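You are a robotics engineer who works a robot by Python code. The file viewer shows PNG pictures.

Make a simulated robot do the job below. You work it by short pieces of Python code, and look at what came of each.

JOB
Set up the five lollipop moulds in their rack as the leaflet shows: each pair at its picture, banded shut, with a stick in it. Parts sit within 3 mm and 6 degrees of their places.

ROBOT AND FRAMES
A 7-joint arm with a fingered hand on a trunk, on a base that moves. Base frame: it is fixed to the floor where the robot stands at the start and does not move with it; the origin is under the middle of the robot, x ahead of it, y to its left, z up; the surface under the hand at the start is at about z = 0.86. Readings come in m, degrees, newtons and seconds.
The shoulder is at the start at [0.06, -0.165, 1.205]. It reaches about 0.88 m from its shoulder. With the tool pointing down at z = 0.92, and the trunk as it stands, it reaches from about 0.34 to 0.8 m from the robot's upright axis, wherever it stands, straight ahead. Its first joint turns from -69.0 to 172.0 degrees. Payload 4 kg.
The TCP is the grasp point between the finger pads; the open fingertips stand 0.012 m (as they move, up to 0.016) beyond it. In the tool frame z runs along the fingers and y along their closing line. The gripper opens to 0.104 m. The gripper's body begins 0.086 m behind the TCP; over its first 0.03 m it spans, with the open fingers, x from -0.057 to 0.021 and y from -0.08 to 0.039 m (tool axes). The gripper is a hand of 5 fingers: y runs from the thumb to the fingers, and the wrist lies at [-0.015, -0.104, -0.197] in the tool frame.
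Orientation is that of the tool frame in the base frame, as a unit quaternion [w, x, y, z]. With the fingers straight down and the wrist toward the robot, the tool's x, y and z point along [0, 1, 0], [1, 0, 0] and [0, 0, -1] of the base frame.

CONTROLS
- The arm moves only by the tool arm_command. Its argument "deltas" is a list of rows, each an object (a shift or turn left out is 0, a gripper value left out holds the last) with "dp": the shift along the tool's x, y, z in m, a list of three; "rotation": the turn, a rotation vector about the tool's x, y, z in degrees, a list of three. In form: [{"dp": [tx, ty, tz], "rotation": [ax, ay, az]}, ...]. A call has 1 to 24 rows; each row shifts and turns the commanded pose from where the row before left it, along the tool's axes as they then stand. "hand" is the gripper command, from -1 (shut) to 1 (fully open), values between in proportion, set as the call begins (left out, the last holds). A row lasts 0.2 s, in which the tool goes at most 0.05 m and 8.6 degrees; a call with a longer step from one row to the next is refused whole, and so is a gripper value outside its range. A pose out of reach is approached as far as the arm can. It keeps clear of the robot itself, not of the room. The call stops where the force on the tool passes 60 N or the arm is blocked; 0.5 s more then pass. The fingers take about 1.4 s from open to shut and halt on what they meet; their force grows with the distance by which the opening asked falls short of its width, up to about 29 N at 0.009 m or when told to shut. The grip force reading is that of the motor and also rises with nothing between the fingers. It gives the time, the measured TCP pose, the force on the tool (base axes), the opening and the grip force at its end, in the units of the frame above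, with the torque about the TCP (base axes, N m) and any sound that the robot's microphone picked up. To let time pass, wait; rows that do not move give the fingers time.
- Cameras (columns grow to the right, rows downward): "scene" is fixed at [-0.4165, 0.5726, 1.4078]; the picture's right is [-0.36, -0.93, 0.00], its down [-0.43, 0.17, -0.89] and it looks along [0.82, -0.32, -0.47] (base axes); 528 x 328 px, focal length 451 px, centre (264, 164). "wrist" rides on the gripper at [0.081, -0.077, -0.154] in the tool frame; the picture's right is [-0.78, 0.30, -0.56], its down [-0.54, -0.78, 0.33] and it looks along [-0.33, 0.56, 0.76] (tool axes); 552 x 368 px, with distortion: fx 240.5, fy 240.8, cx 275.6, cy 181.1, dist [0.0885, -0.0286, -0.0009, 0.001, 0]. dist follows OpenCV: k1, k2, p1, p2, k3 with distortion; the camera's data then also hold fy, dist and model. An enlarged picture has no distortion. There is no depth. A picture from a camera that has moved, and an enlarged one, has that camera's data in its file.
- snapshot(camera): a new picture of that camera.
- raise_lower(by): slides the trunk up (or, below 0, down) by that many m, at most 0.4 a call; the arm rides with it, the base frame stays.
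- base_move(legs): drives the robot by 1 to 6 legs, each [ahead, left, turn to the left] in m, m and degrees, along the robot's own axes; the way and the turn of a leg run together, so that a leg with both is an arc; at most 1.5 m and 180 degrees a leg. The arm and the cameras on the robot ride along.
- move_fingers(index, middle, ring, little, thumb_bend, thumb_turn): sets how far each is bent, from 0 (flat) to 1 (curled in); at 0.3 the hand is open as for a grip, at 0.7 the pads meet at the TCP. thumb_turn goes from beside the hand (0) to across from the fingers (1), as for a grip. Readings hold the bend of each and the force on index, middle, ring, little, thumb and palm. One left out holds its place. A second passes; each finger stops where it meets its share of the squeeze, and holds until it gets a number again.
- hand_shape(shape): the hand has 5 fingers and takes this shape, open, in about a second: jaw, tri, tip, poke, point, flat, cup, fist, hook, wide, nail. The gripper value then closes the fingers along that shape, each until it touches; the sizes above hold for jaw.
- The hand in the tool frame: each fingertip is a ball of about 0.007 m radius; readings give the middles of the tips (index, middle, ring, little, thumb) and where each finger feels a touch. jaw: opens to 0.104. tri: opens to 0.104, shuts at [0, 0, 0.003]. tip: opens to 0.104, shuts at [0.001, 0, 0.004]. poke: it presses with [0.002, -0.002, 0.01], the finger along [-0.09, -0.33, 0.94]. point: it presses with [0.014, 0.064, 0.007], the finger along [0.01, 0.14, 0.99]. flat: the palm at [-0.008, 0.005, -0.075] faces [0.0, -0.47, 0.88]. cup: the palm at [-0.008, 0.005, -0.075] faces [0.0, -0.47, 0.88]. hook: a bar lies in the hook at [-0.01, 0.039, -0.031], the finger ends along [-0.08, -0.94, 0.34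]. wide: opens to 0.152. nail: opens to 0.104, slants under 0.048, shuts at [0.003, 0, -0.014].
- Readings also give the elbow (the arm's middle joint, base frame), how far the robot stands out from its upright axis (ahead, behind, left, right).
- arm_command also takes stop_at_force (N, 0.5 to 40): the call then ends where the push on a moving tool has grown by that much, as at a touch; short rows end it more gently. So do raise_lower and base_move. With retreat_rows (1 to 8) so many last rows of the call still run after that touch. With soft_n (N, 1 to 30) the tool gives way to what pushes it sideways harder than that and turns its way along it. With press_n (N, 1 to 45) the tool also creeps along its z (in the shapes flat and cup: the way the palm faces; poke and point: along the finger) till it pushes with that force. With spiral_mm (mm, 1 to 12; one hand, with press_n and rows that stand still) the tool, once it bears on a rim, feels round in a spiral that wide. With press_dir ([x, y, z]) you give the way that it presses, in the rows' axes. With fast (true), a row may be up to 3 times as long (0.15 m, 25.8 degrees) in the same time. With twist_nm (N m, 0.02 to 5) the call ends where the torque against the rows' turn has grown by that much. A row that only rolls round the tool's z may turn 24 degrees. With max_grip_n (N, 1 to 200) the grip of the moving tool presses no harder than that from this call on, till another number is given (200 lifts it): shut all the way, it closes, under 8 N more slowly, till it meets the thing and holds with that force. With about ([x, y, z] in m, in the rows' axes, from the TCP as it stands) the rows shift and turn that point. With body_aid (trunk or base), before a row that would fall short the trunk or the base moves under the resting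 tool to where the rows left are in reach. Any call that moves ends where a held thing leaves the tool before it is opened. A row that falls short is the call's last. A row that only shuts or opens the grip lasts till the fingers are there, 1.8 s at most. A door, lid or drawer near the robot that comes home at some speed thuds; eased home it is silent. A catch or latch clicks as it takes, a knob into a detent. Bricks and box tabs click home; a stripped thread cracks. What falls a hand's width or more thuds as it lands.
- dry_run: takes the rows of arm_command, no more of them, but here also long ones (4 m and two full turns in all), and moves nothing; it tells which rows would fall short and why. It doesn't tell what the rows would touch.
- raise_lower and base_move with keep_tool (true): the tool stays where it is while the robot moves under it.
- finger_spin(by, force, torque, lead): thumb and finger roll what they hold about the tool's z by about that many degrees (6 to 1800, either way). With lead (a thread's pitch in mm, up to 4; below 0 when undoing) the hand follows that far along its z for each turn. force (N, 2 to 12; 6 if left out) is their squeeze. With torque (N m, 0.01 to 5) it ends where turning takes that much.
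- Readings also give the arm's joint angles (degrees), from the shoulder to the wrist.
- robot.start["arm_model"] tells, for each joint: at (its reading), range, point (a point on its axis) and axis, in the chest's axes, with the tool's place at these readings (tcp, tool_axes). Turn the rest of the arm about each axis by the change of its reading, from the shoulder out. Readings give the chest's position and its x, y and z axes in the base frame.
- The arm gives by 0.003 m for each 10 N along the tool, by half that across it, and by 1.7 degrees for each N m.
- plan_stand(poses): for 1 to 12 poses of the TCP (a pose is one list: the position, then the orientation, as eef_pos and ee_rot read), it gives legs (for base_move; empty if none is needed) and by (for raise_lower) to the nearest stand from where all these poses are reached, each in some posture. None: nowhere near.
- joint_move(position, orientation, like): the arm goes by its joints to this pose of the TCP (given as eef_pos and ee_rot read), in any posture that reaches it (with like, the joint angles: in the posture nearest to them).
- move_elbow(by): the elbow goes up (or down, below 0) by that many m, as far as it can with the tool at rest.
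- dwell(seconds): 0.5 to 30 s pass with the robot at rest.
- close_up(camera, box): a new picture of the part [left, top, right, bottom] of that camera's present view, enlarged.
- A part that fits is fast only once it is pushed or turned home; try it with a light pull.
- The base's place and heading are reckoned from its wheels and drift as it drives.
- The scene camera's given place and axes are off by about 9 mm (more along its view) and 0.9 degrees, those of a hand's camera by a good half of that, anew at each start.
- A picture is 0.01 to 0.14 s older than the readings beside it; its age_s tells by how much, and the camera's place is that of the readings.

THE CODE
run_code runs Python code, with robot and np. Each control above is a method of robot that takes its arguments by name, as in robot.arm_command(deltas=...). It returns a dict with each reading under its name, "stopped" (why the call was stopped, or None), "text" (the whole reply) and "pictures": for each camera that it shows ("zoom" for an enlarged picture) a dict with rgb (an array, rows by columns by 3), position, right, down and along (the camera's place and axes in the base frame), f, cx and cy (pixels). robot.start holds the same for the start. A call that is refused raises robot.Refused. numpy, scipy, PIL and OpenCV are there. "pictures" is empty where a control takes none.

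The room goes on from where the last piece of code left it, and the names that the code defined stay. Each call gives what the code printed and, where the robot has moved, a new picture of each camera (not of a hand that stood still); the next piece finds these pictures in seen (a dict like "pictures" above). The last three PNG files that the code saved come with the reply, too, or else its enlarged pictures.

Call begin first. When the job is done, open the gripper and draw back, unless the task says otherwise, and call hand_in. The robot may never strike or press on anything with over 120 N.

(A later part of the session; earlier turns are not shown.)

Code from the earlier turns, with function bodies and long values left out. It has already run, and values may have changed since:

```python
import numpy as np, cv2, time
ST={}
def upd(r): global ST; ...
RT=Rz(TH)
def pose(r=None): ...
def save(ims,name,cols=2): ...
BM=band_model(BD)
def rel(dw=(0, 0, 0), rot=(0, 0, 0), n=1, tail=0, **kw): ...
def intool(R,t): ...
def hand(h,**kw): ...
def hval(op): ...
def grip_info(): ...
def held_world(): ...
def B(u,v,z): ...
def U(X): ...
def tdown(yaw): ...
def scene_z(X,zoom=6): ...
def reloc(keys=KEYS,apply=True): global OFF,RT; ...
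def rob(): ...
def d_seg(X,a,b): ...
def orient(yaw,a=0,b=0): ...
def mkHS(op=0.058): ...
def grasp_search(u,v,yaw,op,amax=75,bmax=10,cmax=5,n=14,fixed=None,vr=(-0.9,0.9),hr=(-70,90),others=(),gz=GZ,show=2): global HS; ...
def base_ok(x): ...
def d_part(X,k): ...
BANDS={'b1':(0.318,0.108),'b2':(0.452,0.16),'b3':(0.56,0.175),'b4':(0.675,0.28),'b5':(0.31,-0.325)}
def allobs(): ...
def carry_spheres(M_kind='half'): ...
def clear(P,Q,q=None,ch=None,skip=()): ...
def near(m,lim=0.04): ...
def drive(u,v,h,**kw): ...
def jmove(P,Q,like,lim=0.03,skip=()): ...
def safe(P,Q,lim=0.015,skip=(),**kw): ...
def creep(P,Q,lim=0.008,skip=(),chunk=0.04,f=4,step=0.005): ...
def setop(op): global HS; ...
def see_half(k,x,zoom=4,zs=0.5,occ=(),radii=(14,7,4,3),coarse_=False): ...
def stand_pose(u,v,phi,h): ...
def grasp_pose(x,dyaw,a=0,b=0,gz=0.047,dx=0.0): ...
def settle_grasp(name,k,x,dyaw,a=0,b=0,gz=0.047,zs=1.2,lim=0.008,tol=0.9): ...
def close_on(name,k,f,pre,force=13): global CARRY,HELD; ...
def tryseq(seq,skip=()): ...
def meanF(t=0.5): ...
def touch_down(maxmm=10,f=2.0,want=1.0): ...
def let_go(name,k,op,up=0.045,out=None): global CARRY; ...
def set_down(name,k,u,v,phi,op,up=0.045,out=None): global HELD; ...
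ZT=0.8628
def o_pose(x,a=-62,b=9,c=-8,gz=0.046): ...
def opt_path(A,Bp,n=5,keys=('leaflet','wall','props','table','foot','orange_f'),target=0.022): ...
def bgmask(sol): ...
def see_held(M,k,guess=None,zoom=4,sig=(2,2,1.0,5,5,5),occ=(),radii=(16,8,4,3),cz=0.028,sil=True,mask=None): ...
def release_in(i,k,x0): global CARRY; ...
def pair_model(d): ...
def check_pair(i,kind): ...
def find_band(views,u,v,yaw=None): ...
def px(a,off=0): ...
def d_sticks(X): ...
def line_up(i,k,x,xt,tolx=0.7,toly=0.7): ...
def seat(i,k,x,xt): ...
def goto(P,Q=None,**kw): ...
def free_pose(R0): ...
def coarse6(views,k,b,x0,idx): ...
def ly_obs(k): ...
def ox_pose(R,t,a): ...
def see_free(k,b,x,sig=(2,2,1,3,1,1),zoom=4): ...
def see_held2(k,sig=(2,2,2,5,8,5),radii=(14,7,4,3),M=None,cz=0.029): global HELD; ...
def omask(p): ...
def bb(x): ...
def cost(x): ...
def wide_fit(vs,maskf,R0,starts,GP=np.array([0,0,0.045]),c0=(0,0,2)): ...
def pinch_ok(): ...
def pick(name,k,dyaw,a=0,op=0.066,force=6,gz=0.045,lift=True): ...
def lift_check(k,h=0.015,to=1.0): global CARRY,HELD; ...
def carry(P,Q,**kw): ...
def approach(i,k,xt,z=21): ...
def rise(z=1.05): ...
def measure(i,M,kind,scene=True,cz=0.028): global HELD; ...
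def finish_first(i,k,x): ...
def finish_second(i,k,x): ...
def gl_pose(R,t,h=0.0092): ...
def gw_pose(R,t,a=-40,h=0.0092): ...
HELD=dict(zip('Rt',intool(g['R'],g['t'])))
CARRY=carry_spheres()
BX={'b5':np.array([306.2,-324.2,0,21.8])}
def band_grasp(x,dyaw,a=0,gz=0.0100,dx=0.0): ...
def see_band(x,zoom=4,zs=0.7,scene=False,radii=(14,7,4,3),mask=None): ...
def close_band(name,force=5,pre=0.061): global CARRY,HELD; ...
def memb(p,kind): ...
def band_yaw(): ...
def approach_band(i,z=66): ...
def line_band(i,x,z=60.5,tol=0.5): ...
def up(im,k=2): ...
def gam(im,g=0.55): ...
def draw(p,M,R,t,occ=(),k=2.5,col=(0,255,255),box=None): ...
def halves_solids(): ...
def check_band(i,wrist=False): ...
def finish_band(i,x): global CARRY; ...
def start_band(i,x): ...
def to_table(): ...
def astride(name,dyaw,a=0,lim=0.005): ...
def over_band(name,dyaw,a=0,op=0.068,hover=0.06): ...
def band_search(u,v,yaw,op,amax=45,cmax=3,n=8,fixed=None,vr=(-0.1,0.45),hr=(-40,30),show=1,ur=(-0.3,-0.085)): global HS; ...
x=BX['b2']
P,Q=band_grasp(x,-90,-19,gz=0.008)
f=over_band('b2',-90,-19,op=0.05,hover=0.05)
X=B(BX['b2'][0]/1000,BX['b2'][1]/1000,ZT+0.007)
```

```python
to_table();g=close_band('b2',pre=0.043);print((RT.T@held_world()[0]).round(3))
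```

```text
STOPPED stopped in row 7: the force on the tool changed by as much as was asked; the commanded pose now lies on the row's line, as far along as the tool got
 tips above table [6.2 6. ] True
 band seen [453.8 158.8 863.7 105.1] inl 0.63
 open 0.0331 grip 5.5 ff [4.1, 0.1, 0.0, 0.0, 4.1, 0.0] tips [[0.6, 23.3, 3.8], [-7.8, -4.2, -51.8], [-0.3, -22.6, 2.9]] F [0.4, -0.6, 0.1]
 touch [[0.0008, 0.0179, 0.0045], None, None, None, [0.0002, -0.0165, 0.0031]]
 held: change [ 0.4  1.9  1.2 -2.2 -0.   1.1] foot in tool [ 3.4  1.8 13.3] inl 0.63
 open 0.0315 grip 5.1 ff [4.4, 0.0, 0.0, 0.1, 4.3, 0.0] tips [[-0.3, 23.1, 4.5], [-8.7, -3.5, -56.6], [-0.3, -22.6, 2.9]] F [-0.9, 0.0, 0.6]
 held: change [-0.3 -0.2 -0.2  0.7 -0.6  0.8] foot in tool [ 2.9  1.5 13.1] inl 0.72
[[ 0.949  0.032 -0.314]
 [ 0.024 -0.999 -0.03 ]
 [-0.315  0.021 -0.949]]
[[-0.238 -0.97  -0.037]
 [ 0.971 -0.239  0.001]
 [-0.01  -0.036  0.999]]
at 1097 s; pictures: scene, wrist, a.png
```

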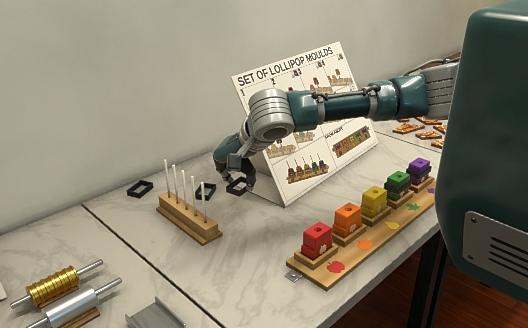

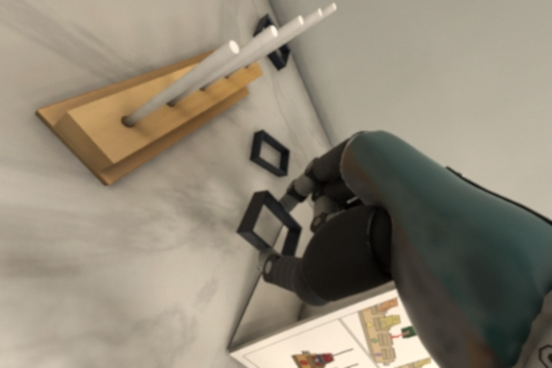

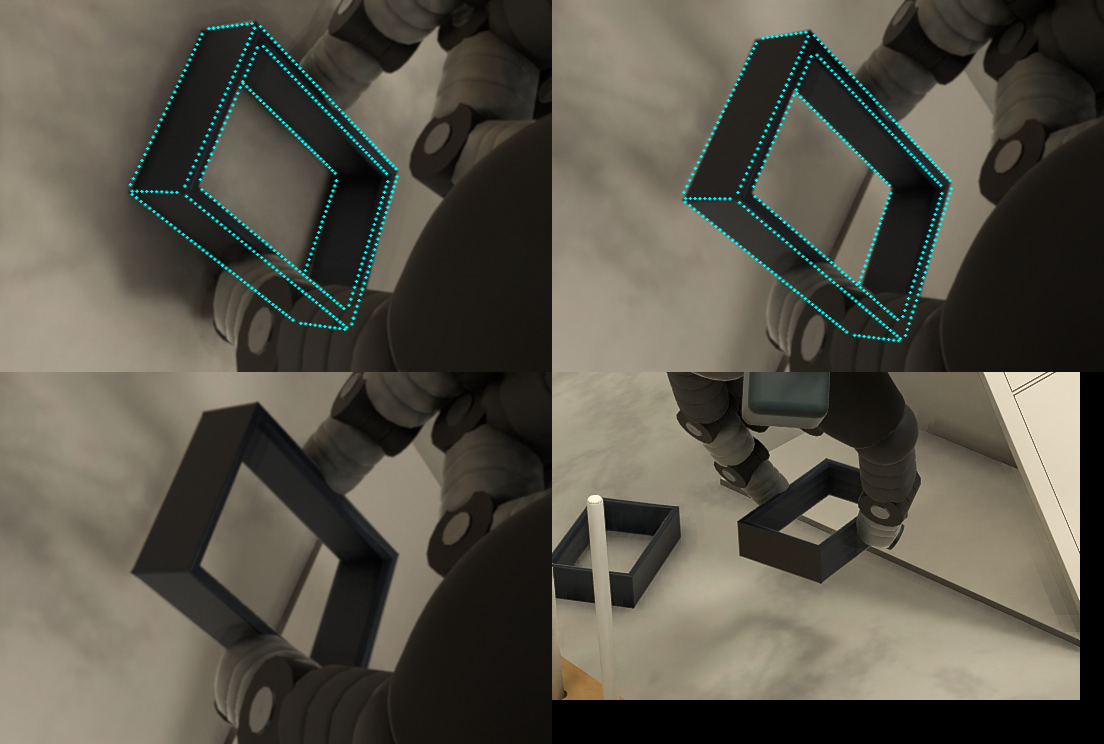

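```python
def stage_band(name,u,v,hd,op):
    global CARRY
    safe(*stand_pose(u,v,hd,0.05),lim=0.008,step=0.015);pinch_ok()
    safe(*stand_pose(u,v,hd,0.006),lim=0.006,skip=('table','foot'),step=0.008,stop_at_force=3)
    r=rel([0,0,-0.011],n=10,stop_at_force=1.5);R,t=held_world();print(' foot z',U(t)[2],bool(r['stopped']))
    hand(hval(op-0.006));setop(op);CARRY=None;rel([0,0,0.03],n=4)
    f=see_band(np.r_[U(t)*1000,hd],radii=(14,7,4,3));BX[name]=f['x'].copy();BANDS[name]=tuple(f['x'][:2]/1000);save(f['ims'],'a.png');return f
P,Q=pose()
tryseq([(B(0.35,0.16,0.98),Q),stand_pose(0.325,-0.01,100,0.11),stand_pose(0.325,-0.01,100,0.05),stand_pose(0.325,-0.01,100,0.0)],skip=('table',))
```

```text
[0.35 0.16 0.98] True [ 59.  43. -76. 120.  26. -87.  51.] {'leaflet': 0.029}
[ 0.324 -0.009  0.986] True [ 56.  72. -72. 124.  36. -69.  43.] {}
[ 0.324 -0.009  0.926] True [ 50.  69. -75. 120.  27. -63.  47.] {'mould2': 0.024}
[ 0.324 -0.009  0.876] True [ 46.  66. -78. 114.  21. -59.  51.] {'leaflet': 0.025, 'rack': 0.009, 'mould2': 0.02}
at 1097 s; pictures: none, as the robot has not moved
```

```python
carry(B(0.35,0.16,0.98),Q);carry(*stand_pose(0.33,-0.01,100,0.11))
f=stage_band('b2',0.33,-0.01,100,0.05)
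rise(1.0);setop(0.066)
x=BX['b3'];P,Q=band_grasp(x,-180,27,gz=0.008)
P0,Q0=pose()
tryseq([(B(0.36,0.2,1.1),orient(0,0)),(B(0.45,0.2,1.1),orient(-40,15)),(P+[0,0,0.17],Q),(P+[0,0,0.06],Q),(P,Q)],skip=('b3',))
```

```text
STOPPED stopped in row 10: the force on the tool changed by as much as was asked; the commanded pose now lies on the row's line, as far along as the tool got
 foot z 0.8619986148536583 True
 band seen [328.8 -10.1 863.3 101.1] inl 0.68
[0.36 0.2  1.1 ] True [ 69.  39. -63. 119.  46. -97.  67.] {}
[0.45 0.2  1.1 ] True [  67.   28.  -60.  102.   32. -104.   98.] {}
[0.558 0.177 1.043] True [ 64.  22. -61.  79.  19. -88. 110.] {'leaflet': 0.003}
[0.558 0.177 0.933] True [ 56.  20. -64.  71.  13. -77. 115.] {'leaflet': 0.001}
[0.558 0.177 0.873] True [ 53.  17. -66.  63.  10. -69. 118.] {'leaflet': 0.028, 'sticks': 0.024, 'table': -0.001, 'foot': 0.022}
at 1113 s; pictures: scene, wrist, a.png
```

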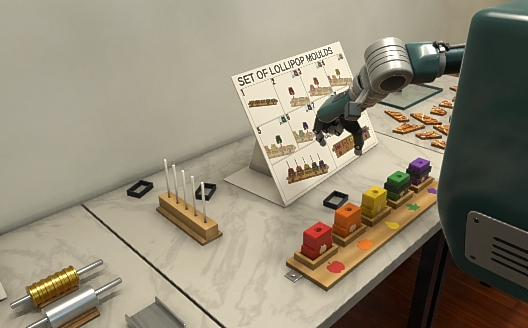

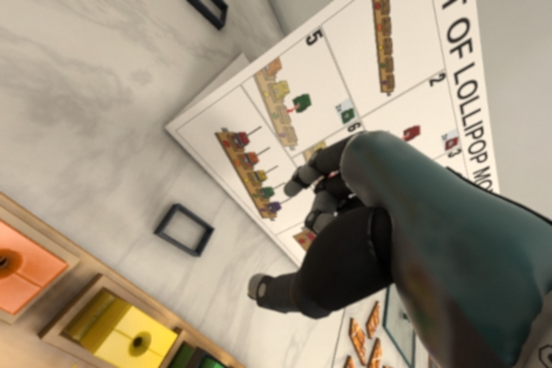

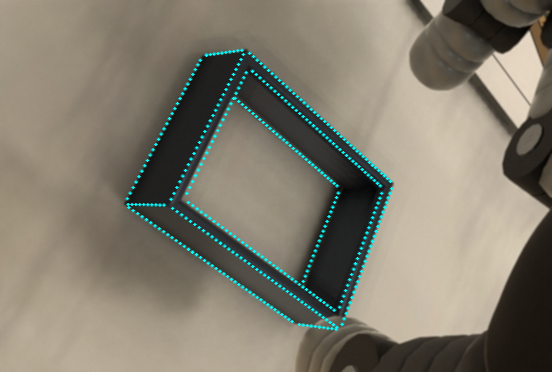

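```python
x=BX['b3'];P,Q=band_grasp(x,-180,27,gz=0.008)
A=(B(0.42,0.2,1.06),orient(-45,20));E=(P+[0,0,0.02],Q)
W=opt_path(A,E,n=4,keys=('leaflet','wall','sticks','b4'),target=0.032)
tryseq([(B(0.34,0.18,1.08),orient(0,0))]+W+[(P,Q)],skip=('b3',))
W3=W
```

```text
min clearance 0.03
[0.34 0.18 1.08] True [ 65.  44. -63. 124.  44. -95.  68.] {}
[0.42 0.2  1.06] True [  60.   31.  -61.  110.   26. -104.  108.] {}
[0.457 0.197 1.021] True [  60.   27.  -65.   99.   21. -100.  107.] {}
[0.495 0.194 0.981] True [ 60.  22. -69.  86.  17. -95. 105.] {}
[0.534 0.191 0.941] True [ 61.  16. -71.  70.  15. -88. 105.] {}
[0.557 0.163 0.914] True [ 58.  19. -68.  66.  16. -77. 106.] {}
[0.558 0.177 0.893] True [ 54.  18. -66.  66.  11. -72. 118.] {'sticks': 0.024, 'table': 0.019}
[0.558 0.177 0.873] True [ 53.  17. -67.  63.  10. -69. 119.] {'sticks': 0.024, 'table': -0.001, 'foot': 0.022}
at 1113 s; pictures: none, as the robot has not moved
```

```python
tryseq([(B(0.34,0.18,1.08),orient(0,0))]+W[:4]+[(P+[0,0,0.028],Q)],skip=('b3',))
safe(B(0.34,0.18,1.08),orient(0,0));safe(*W[0],astep=6)
for w in W[1:4]: safe(*w,step=0.012,astep=3,lim=0.018,stop_at_force=3)
creep(P+[0,0,0.028],Q,skip=('b3',),lim=0.012,f=3)
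f=see_band(x,radii=(20,10,5,3));X=B(x[0]/1000,x[1]/1000,0.95);save(f['ims']+[scene_z(X,2.5)['rgb']],'a.png');print(ST['elbow'])
```

```text
[0.34 0.18 1.08] True [ 65.  44. -63. 124.  44. -95.  68.] {}
[0.42 0.2  1.06] True [  60.   31.  -61.  110.   26. -104.  108.] {}
[0.457 0.197 1.021] True [  60.   27.  -65.   99.   21. -100.  107.] {}
[0.495 0.194 0.981] True [ 60.  22. -69.  86.  17. -95. 105.] {}
[0.534 0.191 0.941] True [ 61.  16. -71.  70.  15. -88. 105.] {}
[0.558 0.177 0.901] True [ 55.  19. -66.  67.  12. -73. 117.] {'sticks': 0.024, 'table': 0.027}
 crept to [0.5586 0.1756 0.8998] q [54.8, 19.9, -66.3, 69.6, 12.5, -74.2, 117.5] {'sticks': 0.026, 'table': 0.025}
 band seen [558.9 173.6 863.  122.7] inl 0.60
[0.1635, 0.0834, 1.0974]
at 1127 s; pictures: scene, wrist, a.png
```

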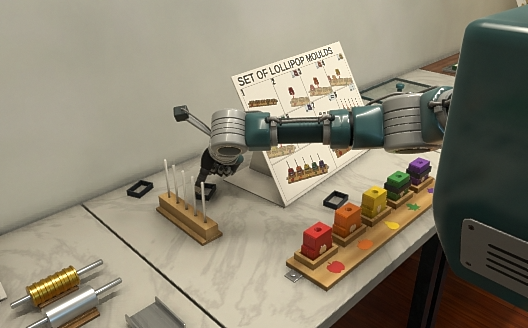

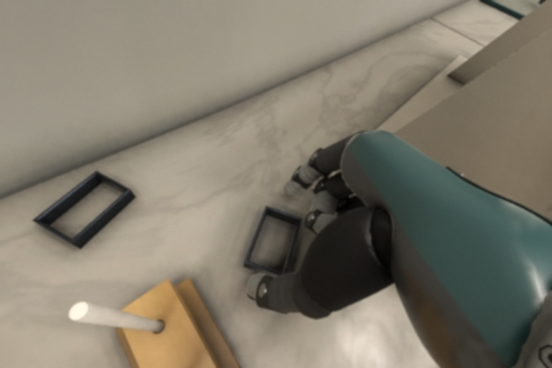

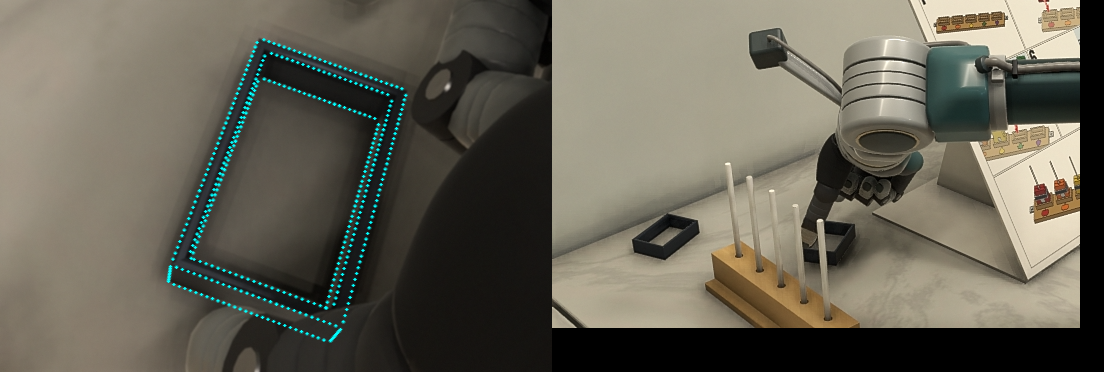

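```python
BX['b3']=f['x'].copy();f=astride('b3',-180,27);to_table()
def close_band(name,force=5,pre=0.061,lift=0.04):
    global HELD,CARRY
    f=see_band(BX[name],zs=1.0,radii=(8,5,3));R0,t0=intool(f['R'],f['t'])
    hand(hval(pre));hand(-1,max_grip_n=force);grip_info();print(' touch',ST.get('touch'));pinch_ok()
    if ST['grasp_force']<force*0.6: raise RuntimeError('no grip')
    g=see_held(BM,'dark',(R0,t0),cz=0.007,sig=(1.5,2,1,3,3,5),radii=(12,6,4,3));HELD=dict(R=g['Rt'],t=g['tt']);BANDS.pop(name,None)
    rel([0,0,0.012],n=4);rel([0,0,lift],n=5);grip_info();pinch_ok()
    g2=see_held(BM,'dark',cz=0.007,sig=(1,1,1,2,4,2),radii=(10,6,4,3));HELD=dict(R=g2['Rt'],t=g2['tt']);CARRY=carry_spheres('band')
    save(g['ims']+g2['ims']+[g2['z']['rgb'],scene_z(held_world()[1])['rgb']],'a.png');print((RT.T@held_world()[0]).round(3));return g2
g=close_band('b3',lift=0.014)
```

```text
crept to [0.5574 0.1735 0.8788] q [53.4, 19.5, -66.5, 67.6, 11.1, -71.8, 118.2] {'sticks': 0.027}
 band seen [558.8 174.5 861.4 122.6] inl 0.51
 err tool [-0.  -0.1  0.8]
STOPPED stopped in row 9: the force on the tool changed by as much as was asked; the commanded pose now lies on the row's line, as far along as the tool got
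 tips above table [7. 8.] True
 band seen [557.6 174.3 863.7 122.7] inl 0.48
 open 0.0489 grip 4.8 ff [4.6, 0.0, 0.1, 0.0, 4.6, 0.0] tips [[-0.7, 31.0, 3.8], [-8.4, -4.0, -50.3], [0.0, -32.6, 2.9]] F [-0.4, -0.1, -0.8]
 touch [[-0.0001, 0.0256, 0.0039], None, None, None, [-0.0003, -0.027, 0.0033]]
 held: change [ 0.3 -0.5  0.4 -0.8  1.9 -0.6] foot in tool [-4.  -0.6 11.8] inl 0.56
 open 0.0489 grip 5.2 ff [4.6, 0.0, 0.0, 0.0, 4.7, 0.1] tips [[-0.7, 31.0, 3.8], [-8.9, -2.7, -56.5], [0.0, -32.6, 2.9]] F [0.5, -0.4, -0.1]
 held: change [ 0.2 -0.2 -0.7  0.3  0.4  0.2] foot in tool [-3.7 -0.8 11.1] inl 0.68
[[-0.542 -0.84  -0.039]
 [ 0.841 -0.541 -0.012]
 [-0.011 -0.04   0.999]]
at 1136 s; pictures: scene, wrist, a.png
```

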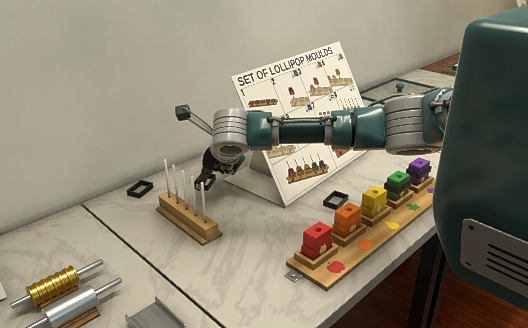

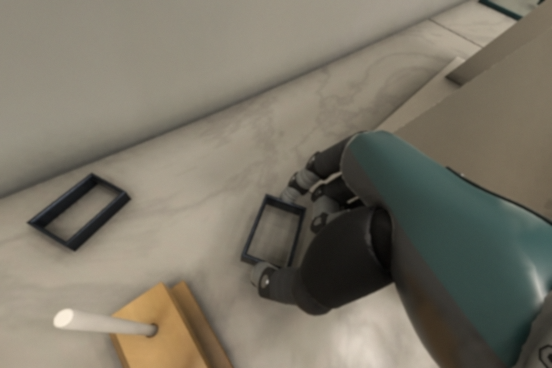

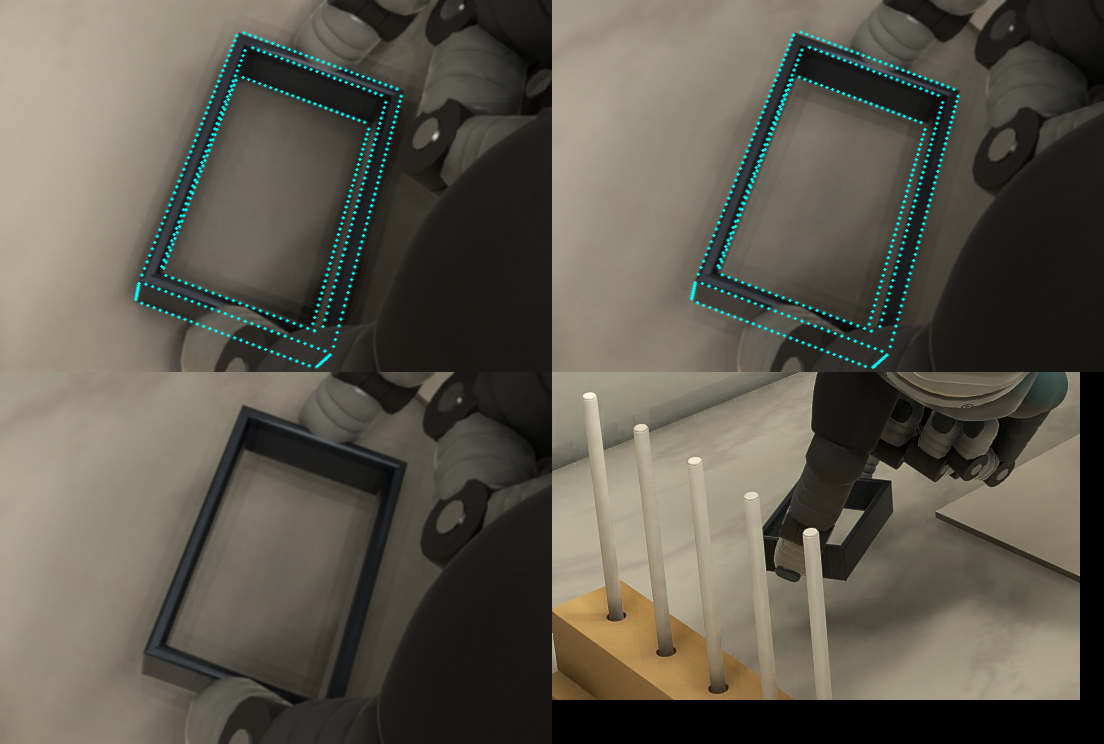

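```python
for w in W3[3::-1]: safe(*w,step=0.012,astep=3,lim=0.015)
pinch_ok();carry(B(0.34,0.2,1.05),orient(0,20))
for u,v,hd in((0.325,0.13,220),(0.30,0.2,230),(0.28,0.3,240)):
    print(u,v,hd);tryseq([stand_pose(u,v,hd,0.11),stand_pose(u,v,hd,0.0)],skip=('table',))
```

```text
0.325 0.13 220
[0.326 0.13  0.984] True [ 49.  60. -58. 103.  96. -54.  -2.] {}
[0.326 0.13  0.874] True [ 40.  55. -61.  93.  95. -46. -14.] {'leaflet': 0.005, 'rack': 0.021, 'foot': 0.026}
0.3 0.2 230
[0.302 0.2   0.984] True [ 51.  53. -60. 106.  93. -58.  -1.] {}
[0.302 0.2   0.874] True [ 42.  48. -64.  96.  90. -49. -12.] {'rack': 0.001, 'mould0': 0.018}
0.28 0.3 240
[0.282 0.3   0.984] True [ 55.  38. -65. 104.  87. -61.   2.] {}
[0.282 0.3   0.874] True [ 46.  35. -69.  94.  84. -53.  -9.] {'rack': 0.025}
at 1145 s; pictures: scene, wrist
```

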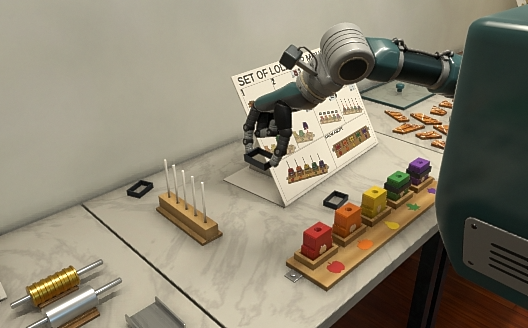

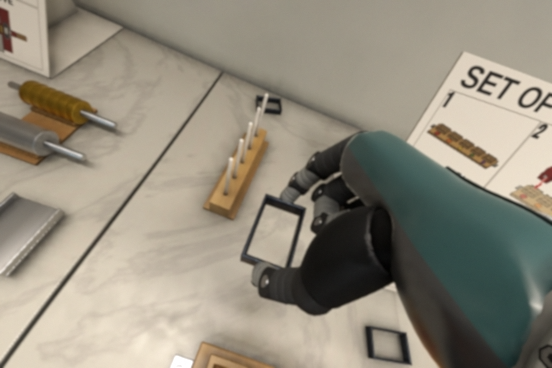

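```python
carry(*stand_pose(0.28,0.315,240,0.11));f=stage_band('b3',0.28,0.315,240,0.066);BX['b3'][3]-=180
rise(1.03)
x=BX['b4']
for st in([-0.1,0.3,0,1.285],[-0.09,0.36,0,1.285],[-0.09,0.43,0,1.285],[-0.03,0.15,20,1.285]):
    print(st,base_ok(np.array(st[:3])).min().round(3))
    for dy,op in((0,0.064),(-90,0.046),(-180,0.064)): band_search(x[0]/1000,x[1]/1000,x[3]+dy,op,n=4,fixed=st,amax=60,cmax=6)
```

```text
STOPPED stopped in row 7: the force on the tool changed by as much as was asked; the commanded pose now lies on the row's line, as far along as the tool got
 foot z 0.8638412583656794 True
 band seen [278.4 314.1 863.1 239.3] inl 0.89
[-0.1, 0.3, 0, 1.285] 0.061
   [-0.1   0.3   0.    1.28] [-49.   1.  -6.] [  62.   -7.   59.   15.    8.  -61. -160.] {'leaflet': 0.001, 'wall': 0.035, 'sticks': 0.002, 'table': 0.031}
   [-0.1   0.3   0.    1.28] [-34.   1.   2.] [ 68.  -3. -93.  29.  31. -44.  26.] {'wall': 0.016, 'sticks': 0.017, 'table': 0.038}
   [-0.1   0.3   0.    1.28] [20.  1.  5.] [ 69. -10. -93.  14.  41. -58. 114.] {'wall': 0.028, 'sticks': 0.009, 'table': 0.04}
[-0.09, 0.36, 0, 1.285] 0.051
   [-0.09  0.36  0.    1.28] [-44.   1.  -6.] [  62.   -1.   47.   14.   15.  -67. -154.] {'leaflet': 0.01, 'wall': 0.035, 'sticks': 0.009, 'table': 0.034}
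   [-0.09  0.36 -0.    1.29] [-34.   1.   2.] [  76.    8. -116.   45.   42.  -42.   40.] {'wall': 0.016, 'sticks': 0.017, 'table': 0.038}
   [-0.09  0.36  0.    1.28] [11. -1.  5.] [ 63.  -8. -42.  17.  -5. -66.  98.] {'wall': 0.024, 'sticks': 0.023, 'table': 0.044}
[-0.09, 0.43, 0, 1.285] 0.051
   [-0.09  0.43 -0.    1.29] [-18.  -1.   2.] [  83.   17. -129.   47.   78.  -21.   24.] {'wall': 0.014, 'sticks': 0.014, 'table': 0.043}
   [-0.09  0.43  0.    1.28] [11. -1.  5.] [ 58.   3. -43.  32.  -1. -69.  93.] {'wall': 0.024, 'sticks': 0.023, 'table': 0.044}
[-0.03, 0.15, 20, 1.285] 0.049
   [-0.03  0.15 20.    1.28] [-19.   1.  -5.] [  56.  -11.   48.   44.   -3.  -84. -120.] {'leaflet': 0.017, 'wall': 0.02, 'sticks': 0.036, 'table': 0.042}
   [-0.03  0.15 20.    1.29] [-34.   1.   2.] [  71.   15. -101.   58.   29.  -67.   52.] {'leaflet': 0.03, 'wall': 0.016, 'sticks': 0.017, 'table': 0.038}
   [-0.03  0.15 20.    1.28] [11. -1.  5.] [ 69.   7. -91.  42.  41. -85. 130.] {'wall': 0.024, 'sticks': 0.023, 'table': 0.044}
at 1157 s; pictures: scene, wrist, a.png
```

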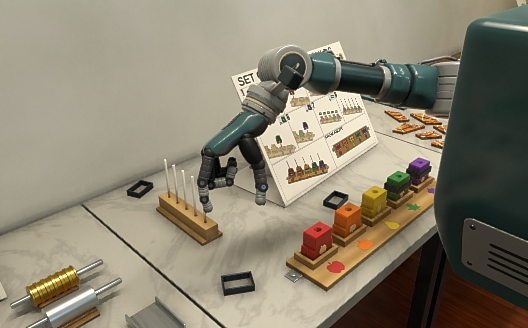

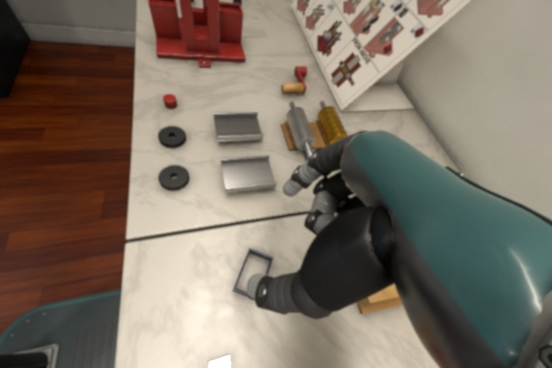

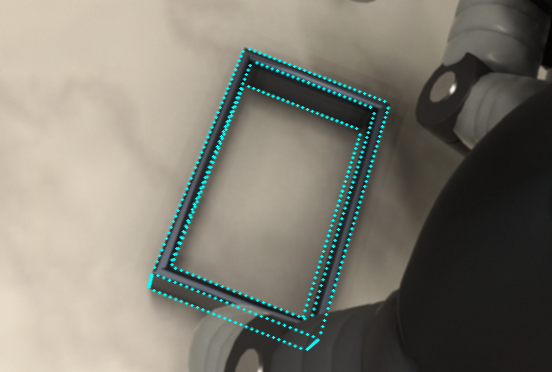

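```python
safe(B(0.24,0.22,1.12),tdown(60))
drive(-0.095,0.41,0)
safe(B(0.29,0.06,1.1),tdown(70));reloc();print(rob(),ST['chest position'],base_ok(rob()).min())
setop(0.064)
x=BX['b4'];P,Q=band_grasp(x,-177,11,gz=0.008)
seq4=[(B(0.36,0.3,1.12),orient(0,0)),(B(0.5,0.33,1.1),orient(-55,11)),(P+[0,0,0.15]-RT@[0.01,-0.02,0],Q),(P+[0,0,0.03],Q),(P,Q)]
tryseq(seq4,skip=('b4',))
```

```text
base at [-0.095  0.409  0.061]
reloc n=3 shift [-1.9 -1.4  0. ] turn -0.02
[-0.0931  0.4106  0.0846] [-0.2355, 0.3554, 1.2813] 0.05415095494081378
[0.36 0.3  1.12] True [  65.   49.  -54.  134.   52. -102.   68.] {}
[0.5  0.33 1.1 ] True [  77.   28.  -72.  100.   41. -113.  115.] {}
[0.663 0.299 1.024] True [ 78.  10. -76.  47.  35. -87. 103.] {'wall': 0.029}
[0.673 0.279 0.904] True [ 70.   3. -78.  27.  32. -70. 102.] {'wall': 0.019, 'table': 0.029}
[0.673 0.279 0.874] True [ 69.  -4. -78.  11.  32. -61. 100.] {'wall': 0.019, 'sticks': 0.022, 'table': -0.001}
at 1163 s; pictures: scene, wrist, 2040_zoom.png, 2041_zoom.png, 2042_zoom.png
```

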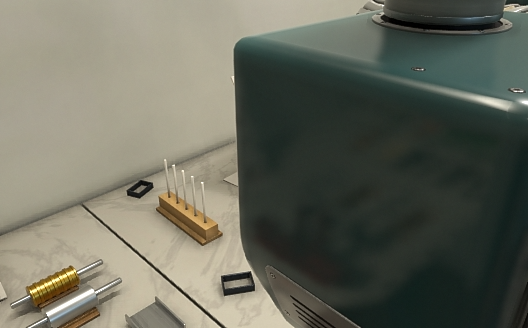

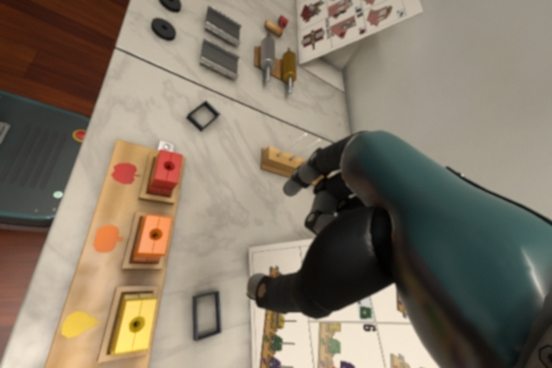

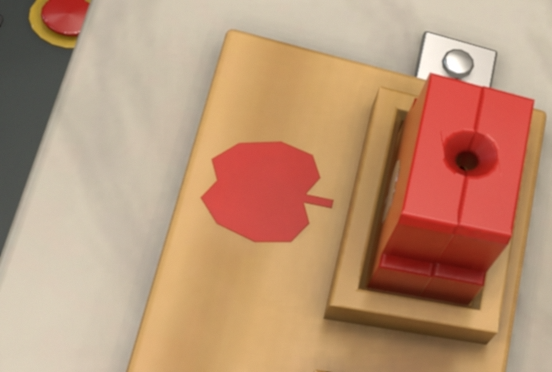

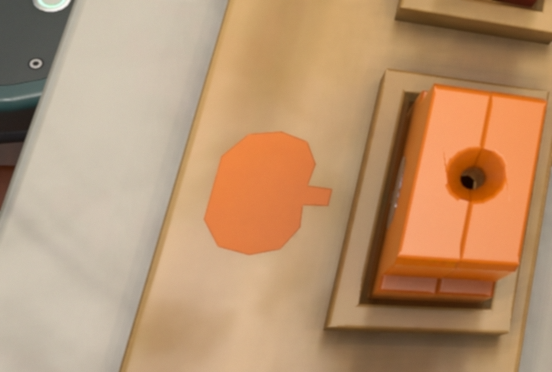

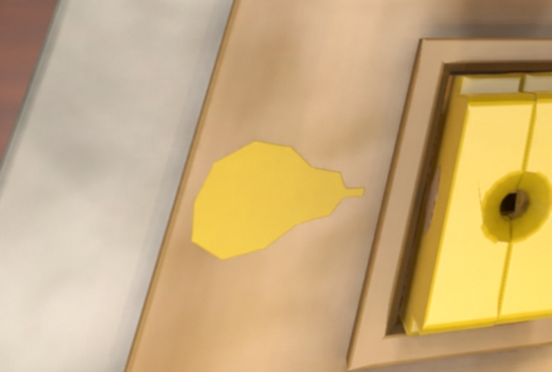

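```python
upd(robot.raise_lower(by=-0.04));print(ST['chest position'],U(pose()[0]))
P,Q=band_grasp(x,-177,13,gz=0.008)
seq4=[(B(0.33,0.2,1.1),orient(40,0)),(B(0.38,0.3,1.12),orient(0,0)),(B(0.5,0.33,1.1),orient(-55,13)),(P+[0,0,0.15]-RT@[0.01,-0.02,0],Q),(P+[0,0,0.03],Q),(P,Q)]
tryseq(seq4,skip=('b4',))
for w in seq4[:3]: safe(*w,astep=6)
safe(*seq4[3],step=0.02,astep=4,stop_at_force=4);print(ST['elbow'],ST['joint angles'],ST['chest position'])
tryseq(seq4[4:],skip=('b4',))
f=see_band(x,zoom=5,radii=(24,12,6,3));save(f['ims']+[scene_z(B(0.62,0.29,1.0),2.5)['rgb']],'a.png')
```

```text
[-0.2363, 0.3538, 1.2411] [0.292  0.0604 1.0618]
[0.33 0.2  1.1 ] True [ 63.  81. -49. 128.  91. -67.   7.] {}
[0.38 0.3  1.12] True [  76.   48.  -58.  128.   59. -101.   67.] {}
[0.5  0.33 1.1 ] True [  83.   29.  -73.  100.   46. -113.  116.] {}
[0.663 0.299 1.024] True [ 82.  12. -78.  50.  39. -89. 105.] {}
[0.673 0.279 0.904] True [ 73.   9. -81.  38.  35. -75. 106.] {'wall': 0.025, 'table': 0.029}
[0.673 0.279 0.874] True [ 71.   6. -81.  33.  34. -70. 106.] {'wall': 0.025, 'sticks': 0.02, 'table': -0.001}
[0.212, 0.3005, 1.2248] [82.0, 14.0, -83.1, 52.8, 41.7, -86.7, 108.3] [-0.2345, 0.3588, 1.2677]
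[0.673 0.279 0.904] True [ 73.   8. -86.  36.  38. -71. 108.] {'wall': 0.025, 'table': 0.029}
[0.673 0.279 0.874] True [ 70.   5. -86.  29.  38. -66. 108.] {'wall': 0.025, 'sticks': 0.02, 'table': -0.001}
 band seen [672.1 276.9 863.2 113.1] inl 0.59
at 1179 s; pictures: scene, wrist, a.png
```

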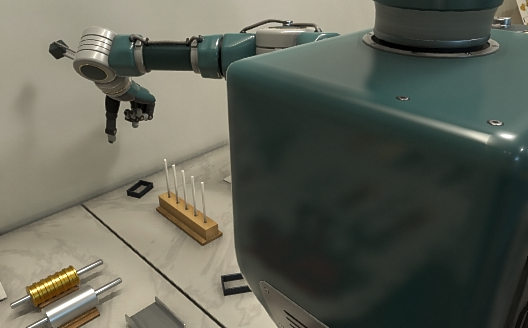

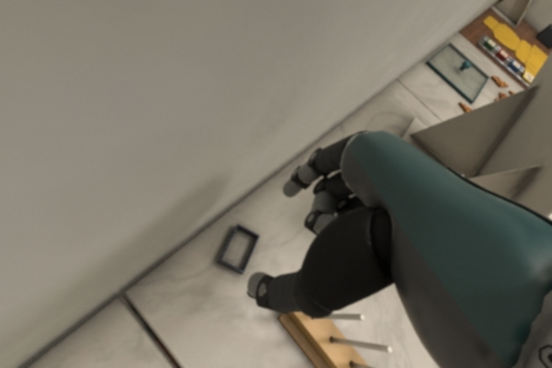

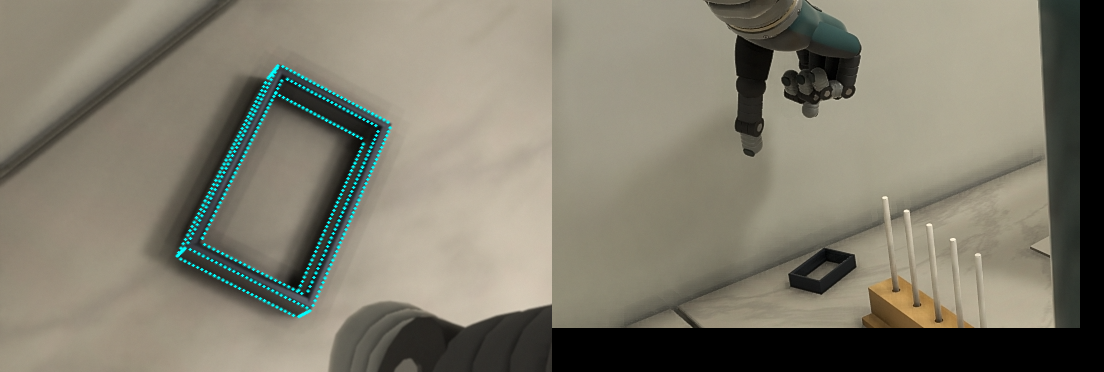

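```python
BX['b4']=f['x'].copy();x=BX['b4'];P,Q=band_grasp(x,-177,13,gz=0.008)
creep(P+[0,0,0.028],Q,skip=('b4',),lim=0.012,f=3,step=0.008)
f=see_band(x,radii=(20,10,5,3));BX['b4']=f['x'].copy();save(f['ims']+[scene_z(B(0.62,0.29,0.97),2.5)['rgb']],'a.png');print(ST['elbow'],ST['chest position'])
```

```text
crept to [0.6715 0.2772 0.9004] q [73.8, 10.1, -88.5, 39.4, 40.4, -72.0, 109.8] {'wall': 0.026, 'table': 0.026}
 band seen [672.7 278.2 863.3 113.1] inl 0.46
[0.1947, 0.3169, 1.166] [-0.2332, 0.3583, 1.261]
at 1186 s; pictures: scene, wrist, a.png
```

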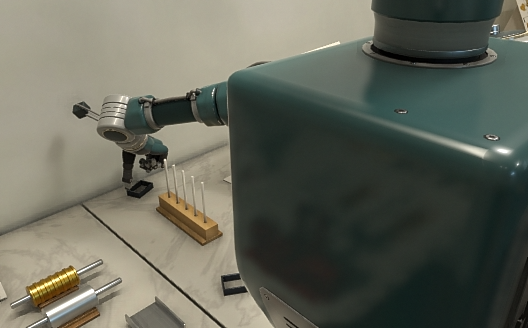

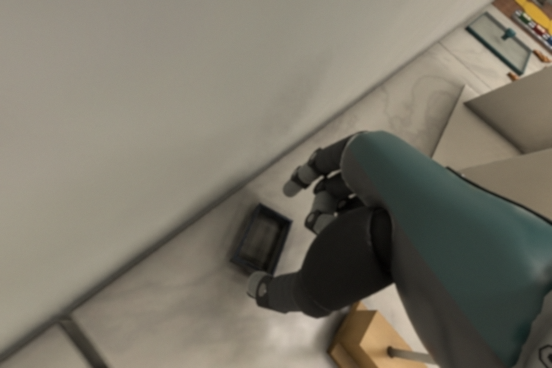

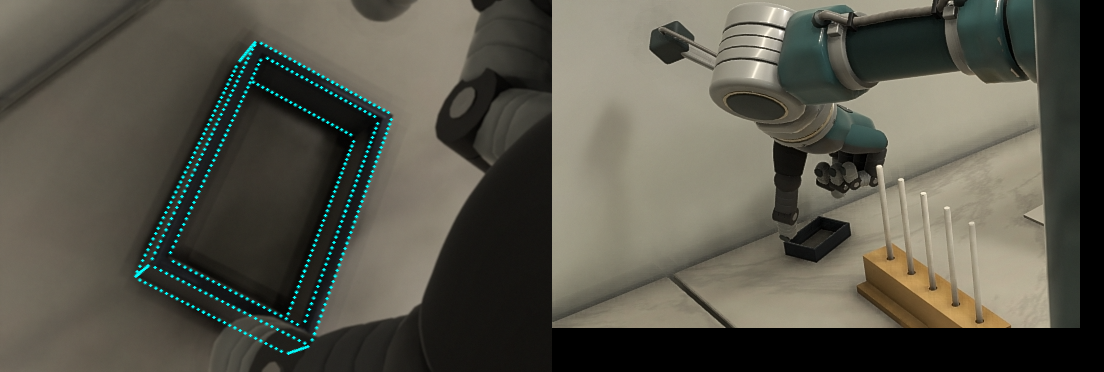

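```python
x=BX['b4'];creep(*band_grasp(x,-177,13,gz=0.014),skip=('b4','table'),lim=0.01,f=3)
f=see_band(x,zs=1.0,radii=(10,5,3));P2,Q2=band_grasp(f['x'],-179,13,gz=0.014);print((pose()[1].T@(P2-pose()[0])*1000).round(1))
assert np.linalg.norm(P2-pose()[0])<0.004
BX['b4']=f['x'].copy();goto(P2,Q2,stop_at_force=3)
to_table();g=close_band('b4',lift=0.02)
```

```text
crept to [0.6734 0.2788 0.8816] q [72.1, 7.9, -88.3, 35.0, 39.5, -69.3, 109.4] {'wall': 0.024, 'sticks': 0.025}
 band seen [673.1 278.7 864.7 113.2] inl 0.45
[-0.9 -0.  -0.2]
STOPPED stopped in row 9: the force on the tool changed by as much as was asked; the commanded pose now lies on the row's line, as far along as the tool got
 tips above table [4.2 5.6] True
 band seen [673.4 278.  863.3 113.4] inl 0.31
 open 0.0491 grip 5.3 ff [4.7, 0.1, 0.1, 0.1, 4.6, 0.1] tips [[0.2, 31.0, 4.2], [-9.3, -4.2, -51.7], [-0.3, -32.5, 2.8]] F [0.2, -1.6, -0.3]
 touch [[0.0006, 0.0261, 0.0037], None, None, None, [-0.0003, -0.0268, 0.0031]]
 held: change [-0.2 -1.1 -0.  -0.9  4.1 -0.6] foot in tool [ 0.  -0.1 12.5] inl 0.39
 open 0.0491 grip 4.6 ff [4.7, 0.0, 0.0, 0.0, 4.8, 0.1] tips [[0.2, 31.0, 4.2], [-7.9, -3.4, -56.9], [-0.3, -32.5, 2.8]] F [-0.9, 0.4, -0.4]
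 held: change [-0.3 -0.1 -1.3  0.4 -5.2  0.2] foot in tool [-1.3 -0.2 11.1] inl 0.76
[[-0.399 -0.917  0.011]
 [ 0.917 -0.399  0.018]
 [-0.012  0.018  1.   ]]
at 1196 s; pictures: scene, wrist, a.png
```

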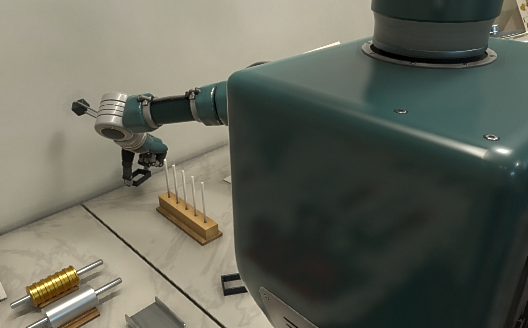

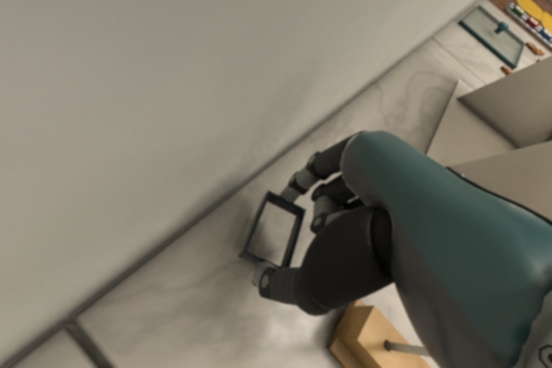

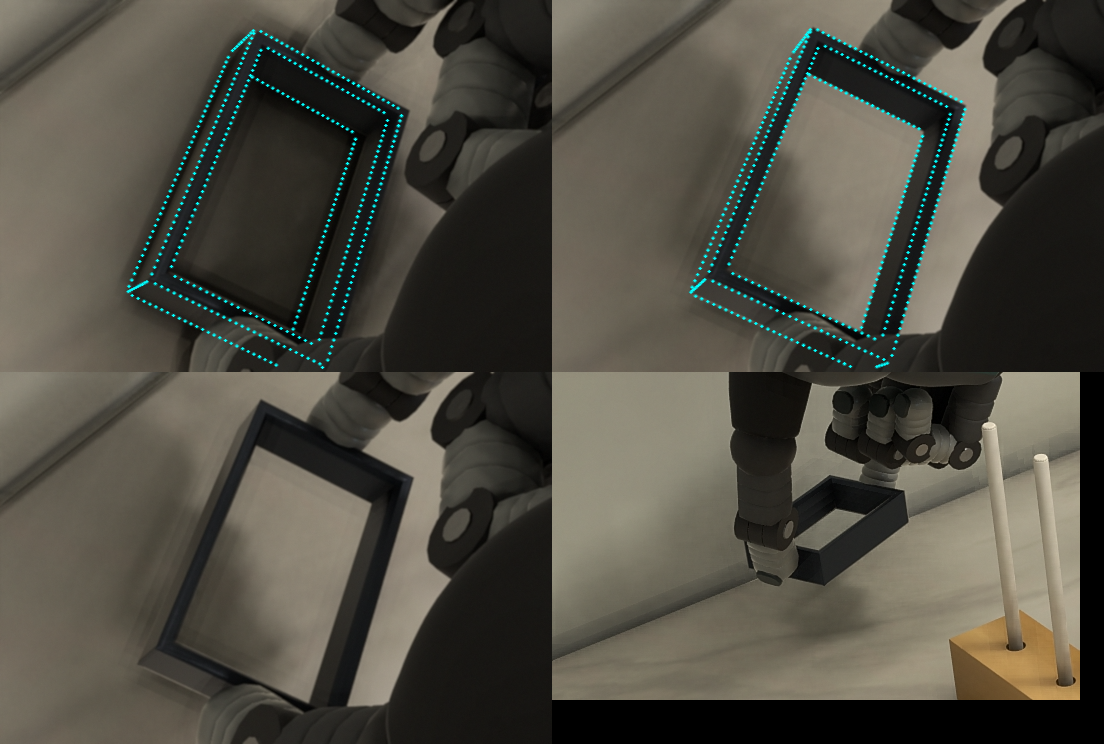

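```python
safe(*seq4[3],step=0.012,astep=3,lim=0.012)
for w in seq4[2::-1]: carry(*w)
carry(B(0.26,0.2,1.08),tdown(70))
dz=1.285-ST['chest position'][2];upd(robot.raise_lower(by=float(dz)));print(ST['chest position'])
drive(-0.21,0.16,0);pinch_ok()
carry(B(0.27,0.0,1.1),tdown(70));reloc();print(rob());grip_info()
```

```text
[-0.2345, 0.3543, 1.2838]
base at [-0.206  0.163  0.085]
reloc n=3 shift [0.9 0.3 0. ] turn -0.15
[-0.2078  0.1616  0.3382]
 open 0.0485 grip 5.3 ff [4.9, 0.0, 0.0, 0.1, 5.0, 0.0] tips [[0.4, 31.0, 4.3], [-7.9, -3.4, -56.9], [-1.0, -33.1, 2.7]] F [0.0, 1.2, -0.6]
at 1215 s; pictures: scene, wrist, 2098_zoom.png, 2099_zoom.png, 2100_zoom.png
```

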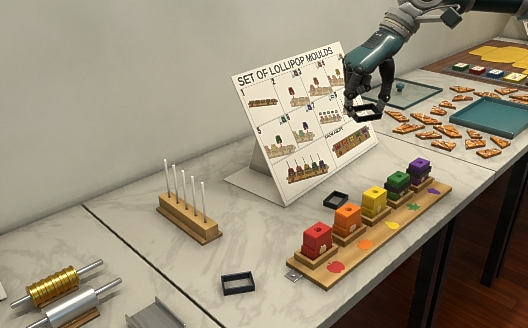

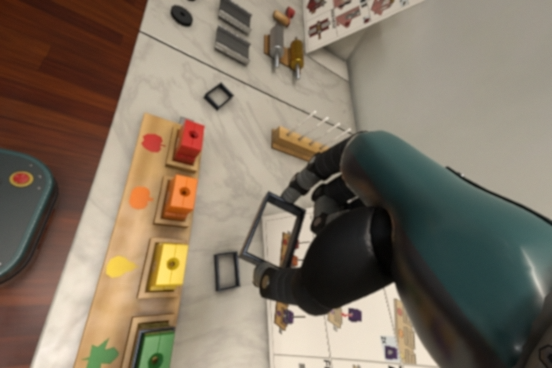

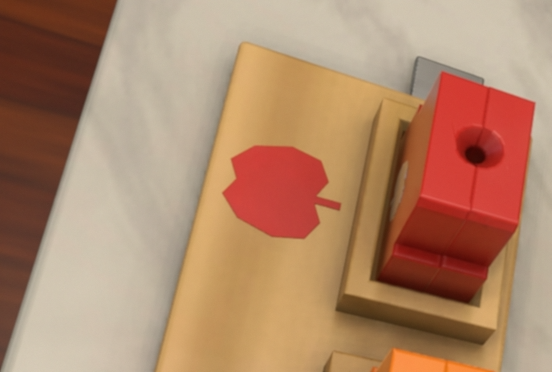

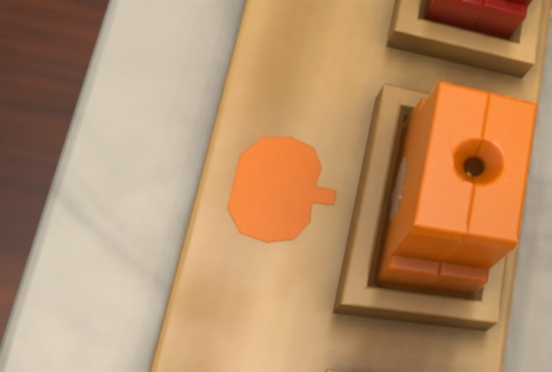

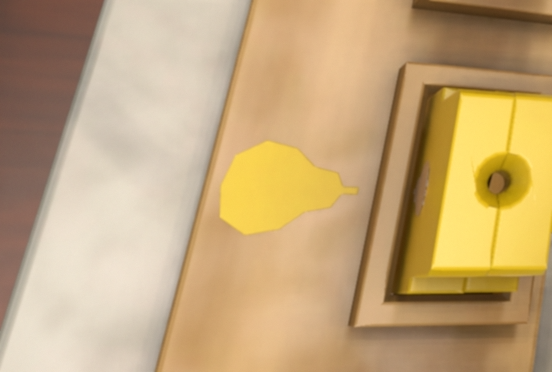

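```python
g=see_held(BM,'dark',cz=0.007,sig=(1,1,1,2,4,2),radii=(10,6,4,3))
if g['inl']>0.65: HELD=dict(R=g['Rt'],t=g['tt'])
print(band_yaw());x=approach_band(2);x=line_band(2,x)
```

```text
held: change [-0.4 -0.3  0.   0.2 -0.4  0.1] foot in tool [-1.8 -0.6 11.1] inl 0.87
-90
 held: change [-0.2  0.1  0.2 -0.2 -0.5 -0.1] foot in tool [-2.1 -0.5 11.3] inl 0.71
 rack off [ 0.25 -0.96 -1.04  0.49] inl 0.76 med 0.44
 wrist only [ -1.85  -0.21  67.91 -89.98   0.06  -0.14] both [ -1.59  -0.06  67.31 -89.89  -0.53   0.23] inl 0.75
 held: change [-0.2  0.   0.2 -0.2 -0.5 -0.1] foot in tool [-2.1 -0.5 11.3] inl 0.71
 rack off [ 1.77  1.11 -0.73  0.34] inl 0.85 med 0.39
 wrist only [ -0.36   0.35  60.82 -90.01   0.47   0.16] both [ -0.07   0.59  60.09 -89.91  -0.1    0.32] inl 0.71
 held: change [-0.1  0.   0.1 -0.2 -0.5 -0.1] foot in tool [-2.1 -0.5 11.3] inl 0.75
 rack off [ 1.85  0.75 -0.5   0.21] inl 0.82 med 0.42
 wrist only [  0.38  -0.5   60.4  -89.87   0.38  -0.59] both [  0.36  -0.58  60.21 -89.87   0.23   0.06] inl 0.70
at 1222 s; pictures: scene, wrist, a.png
```

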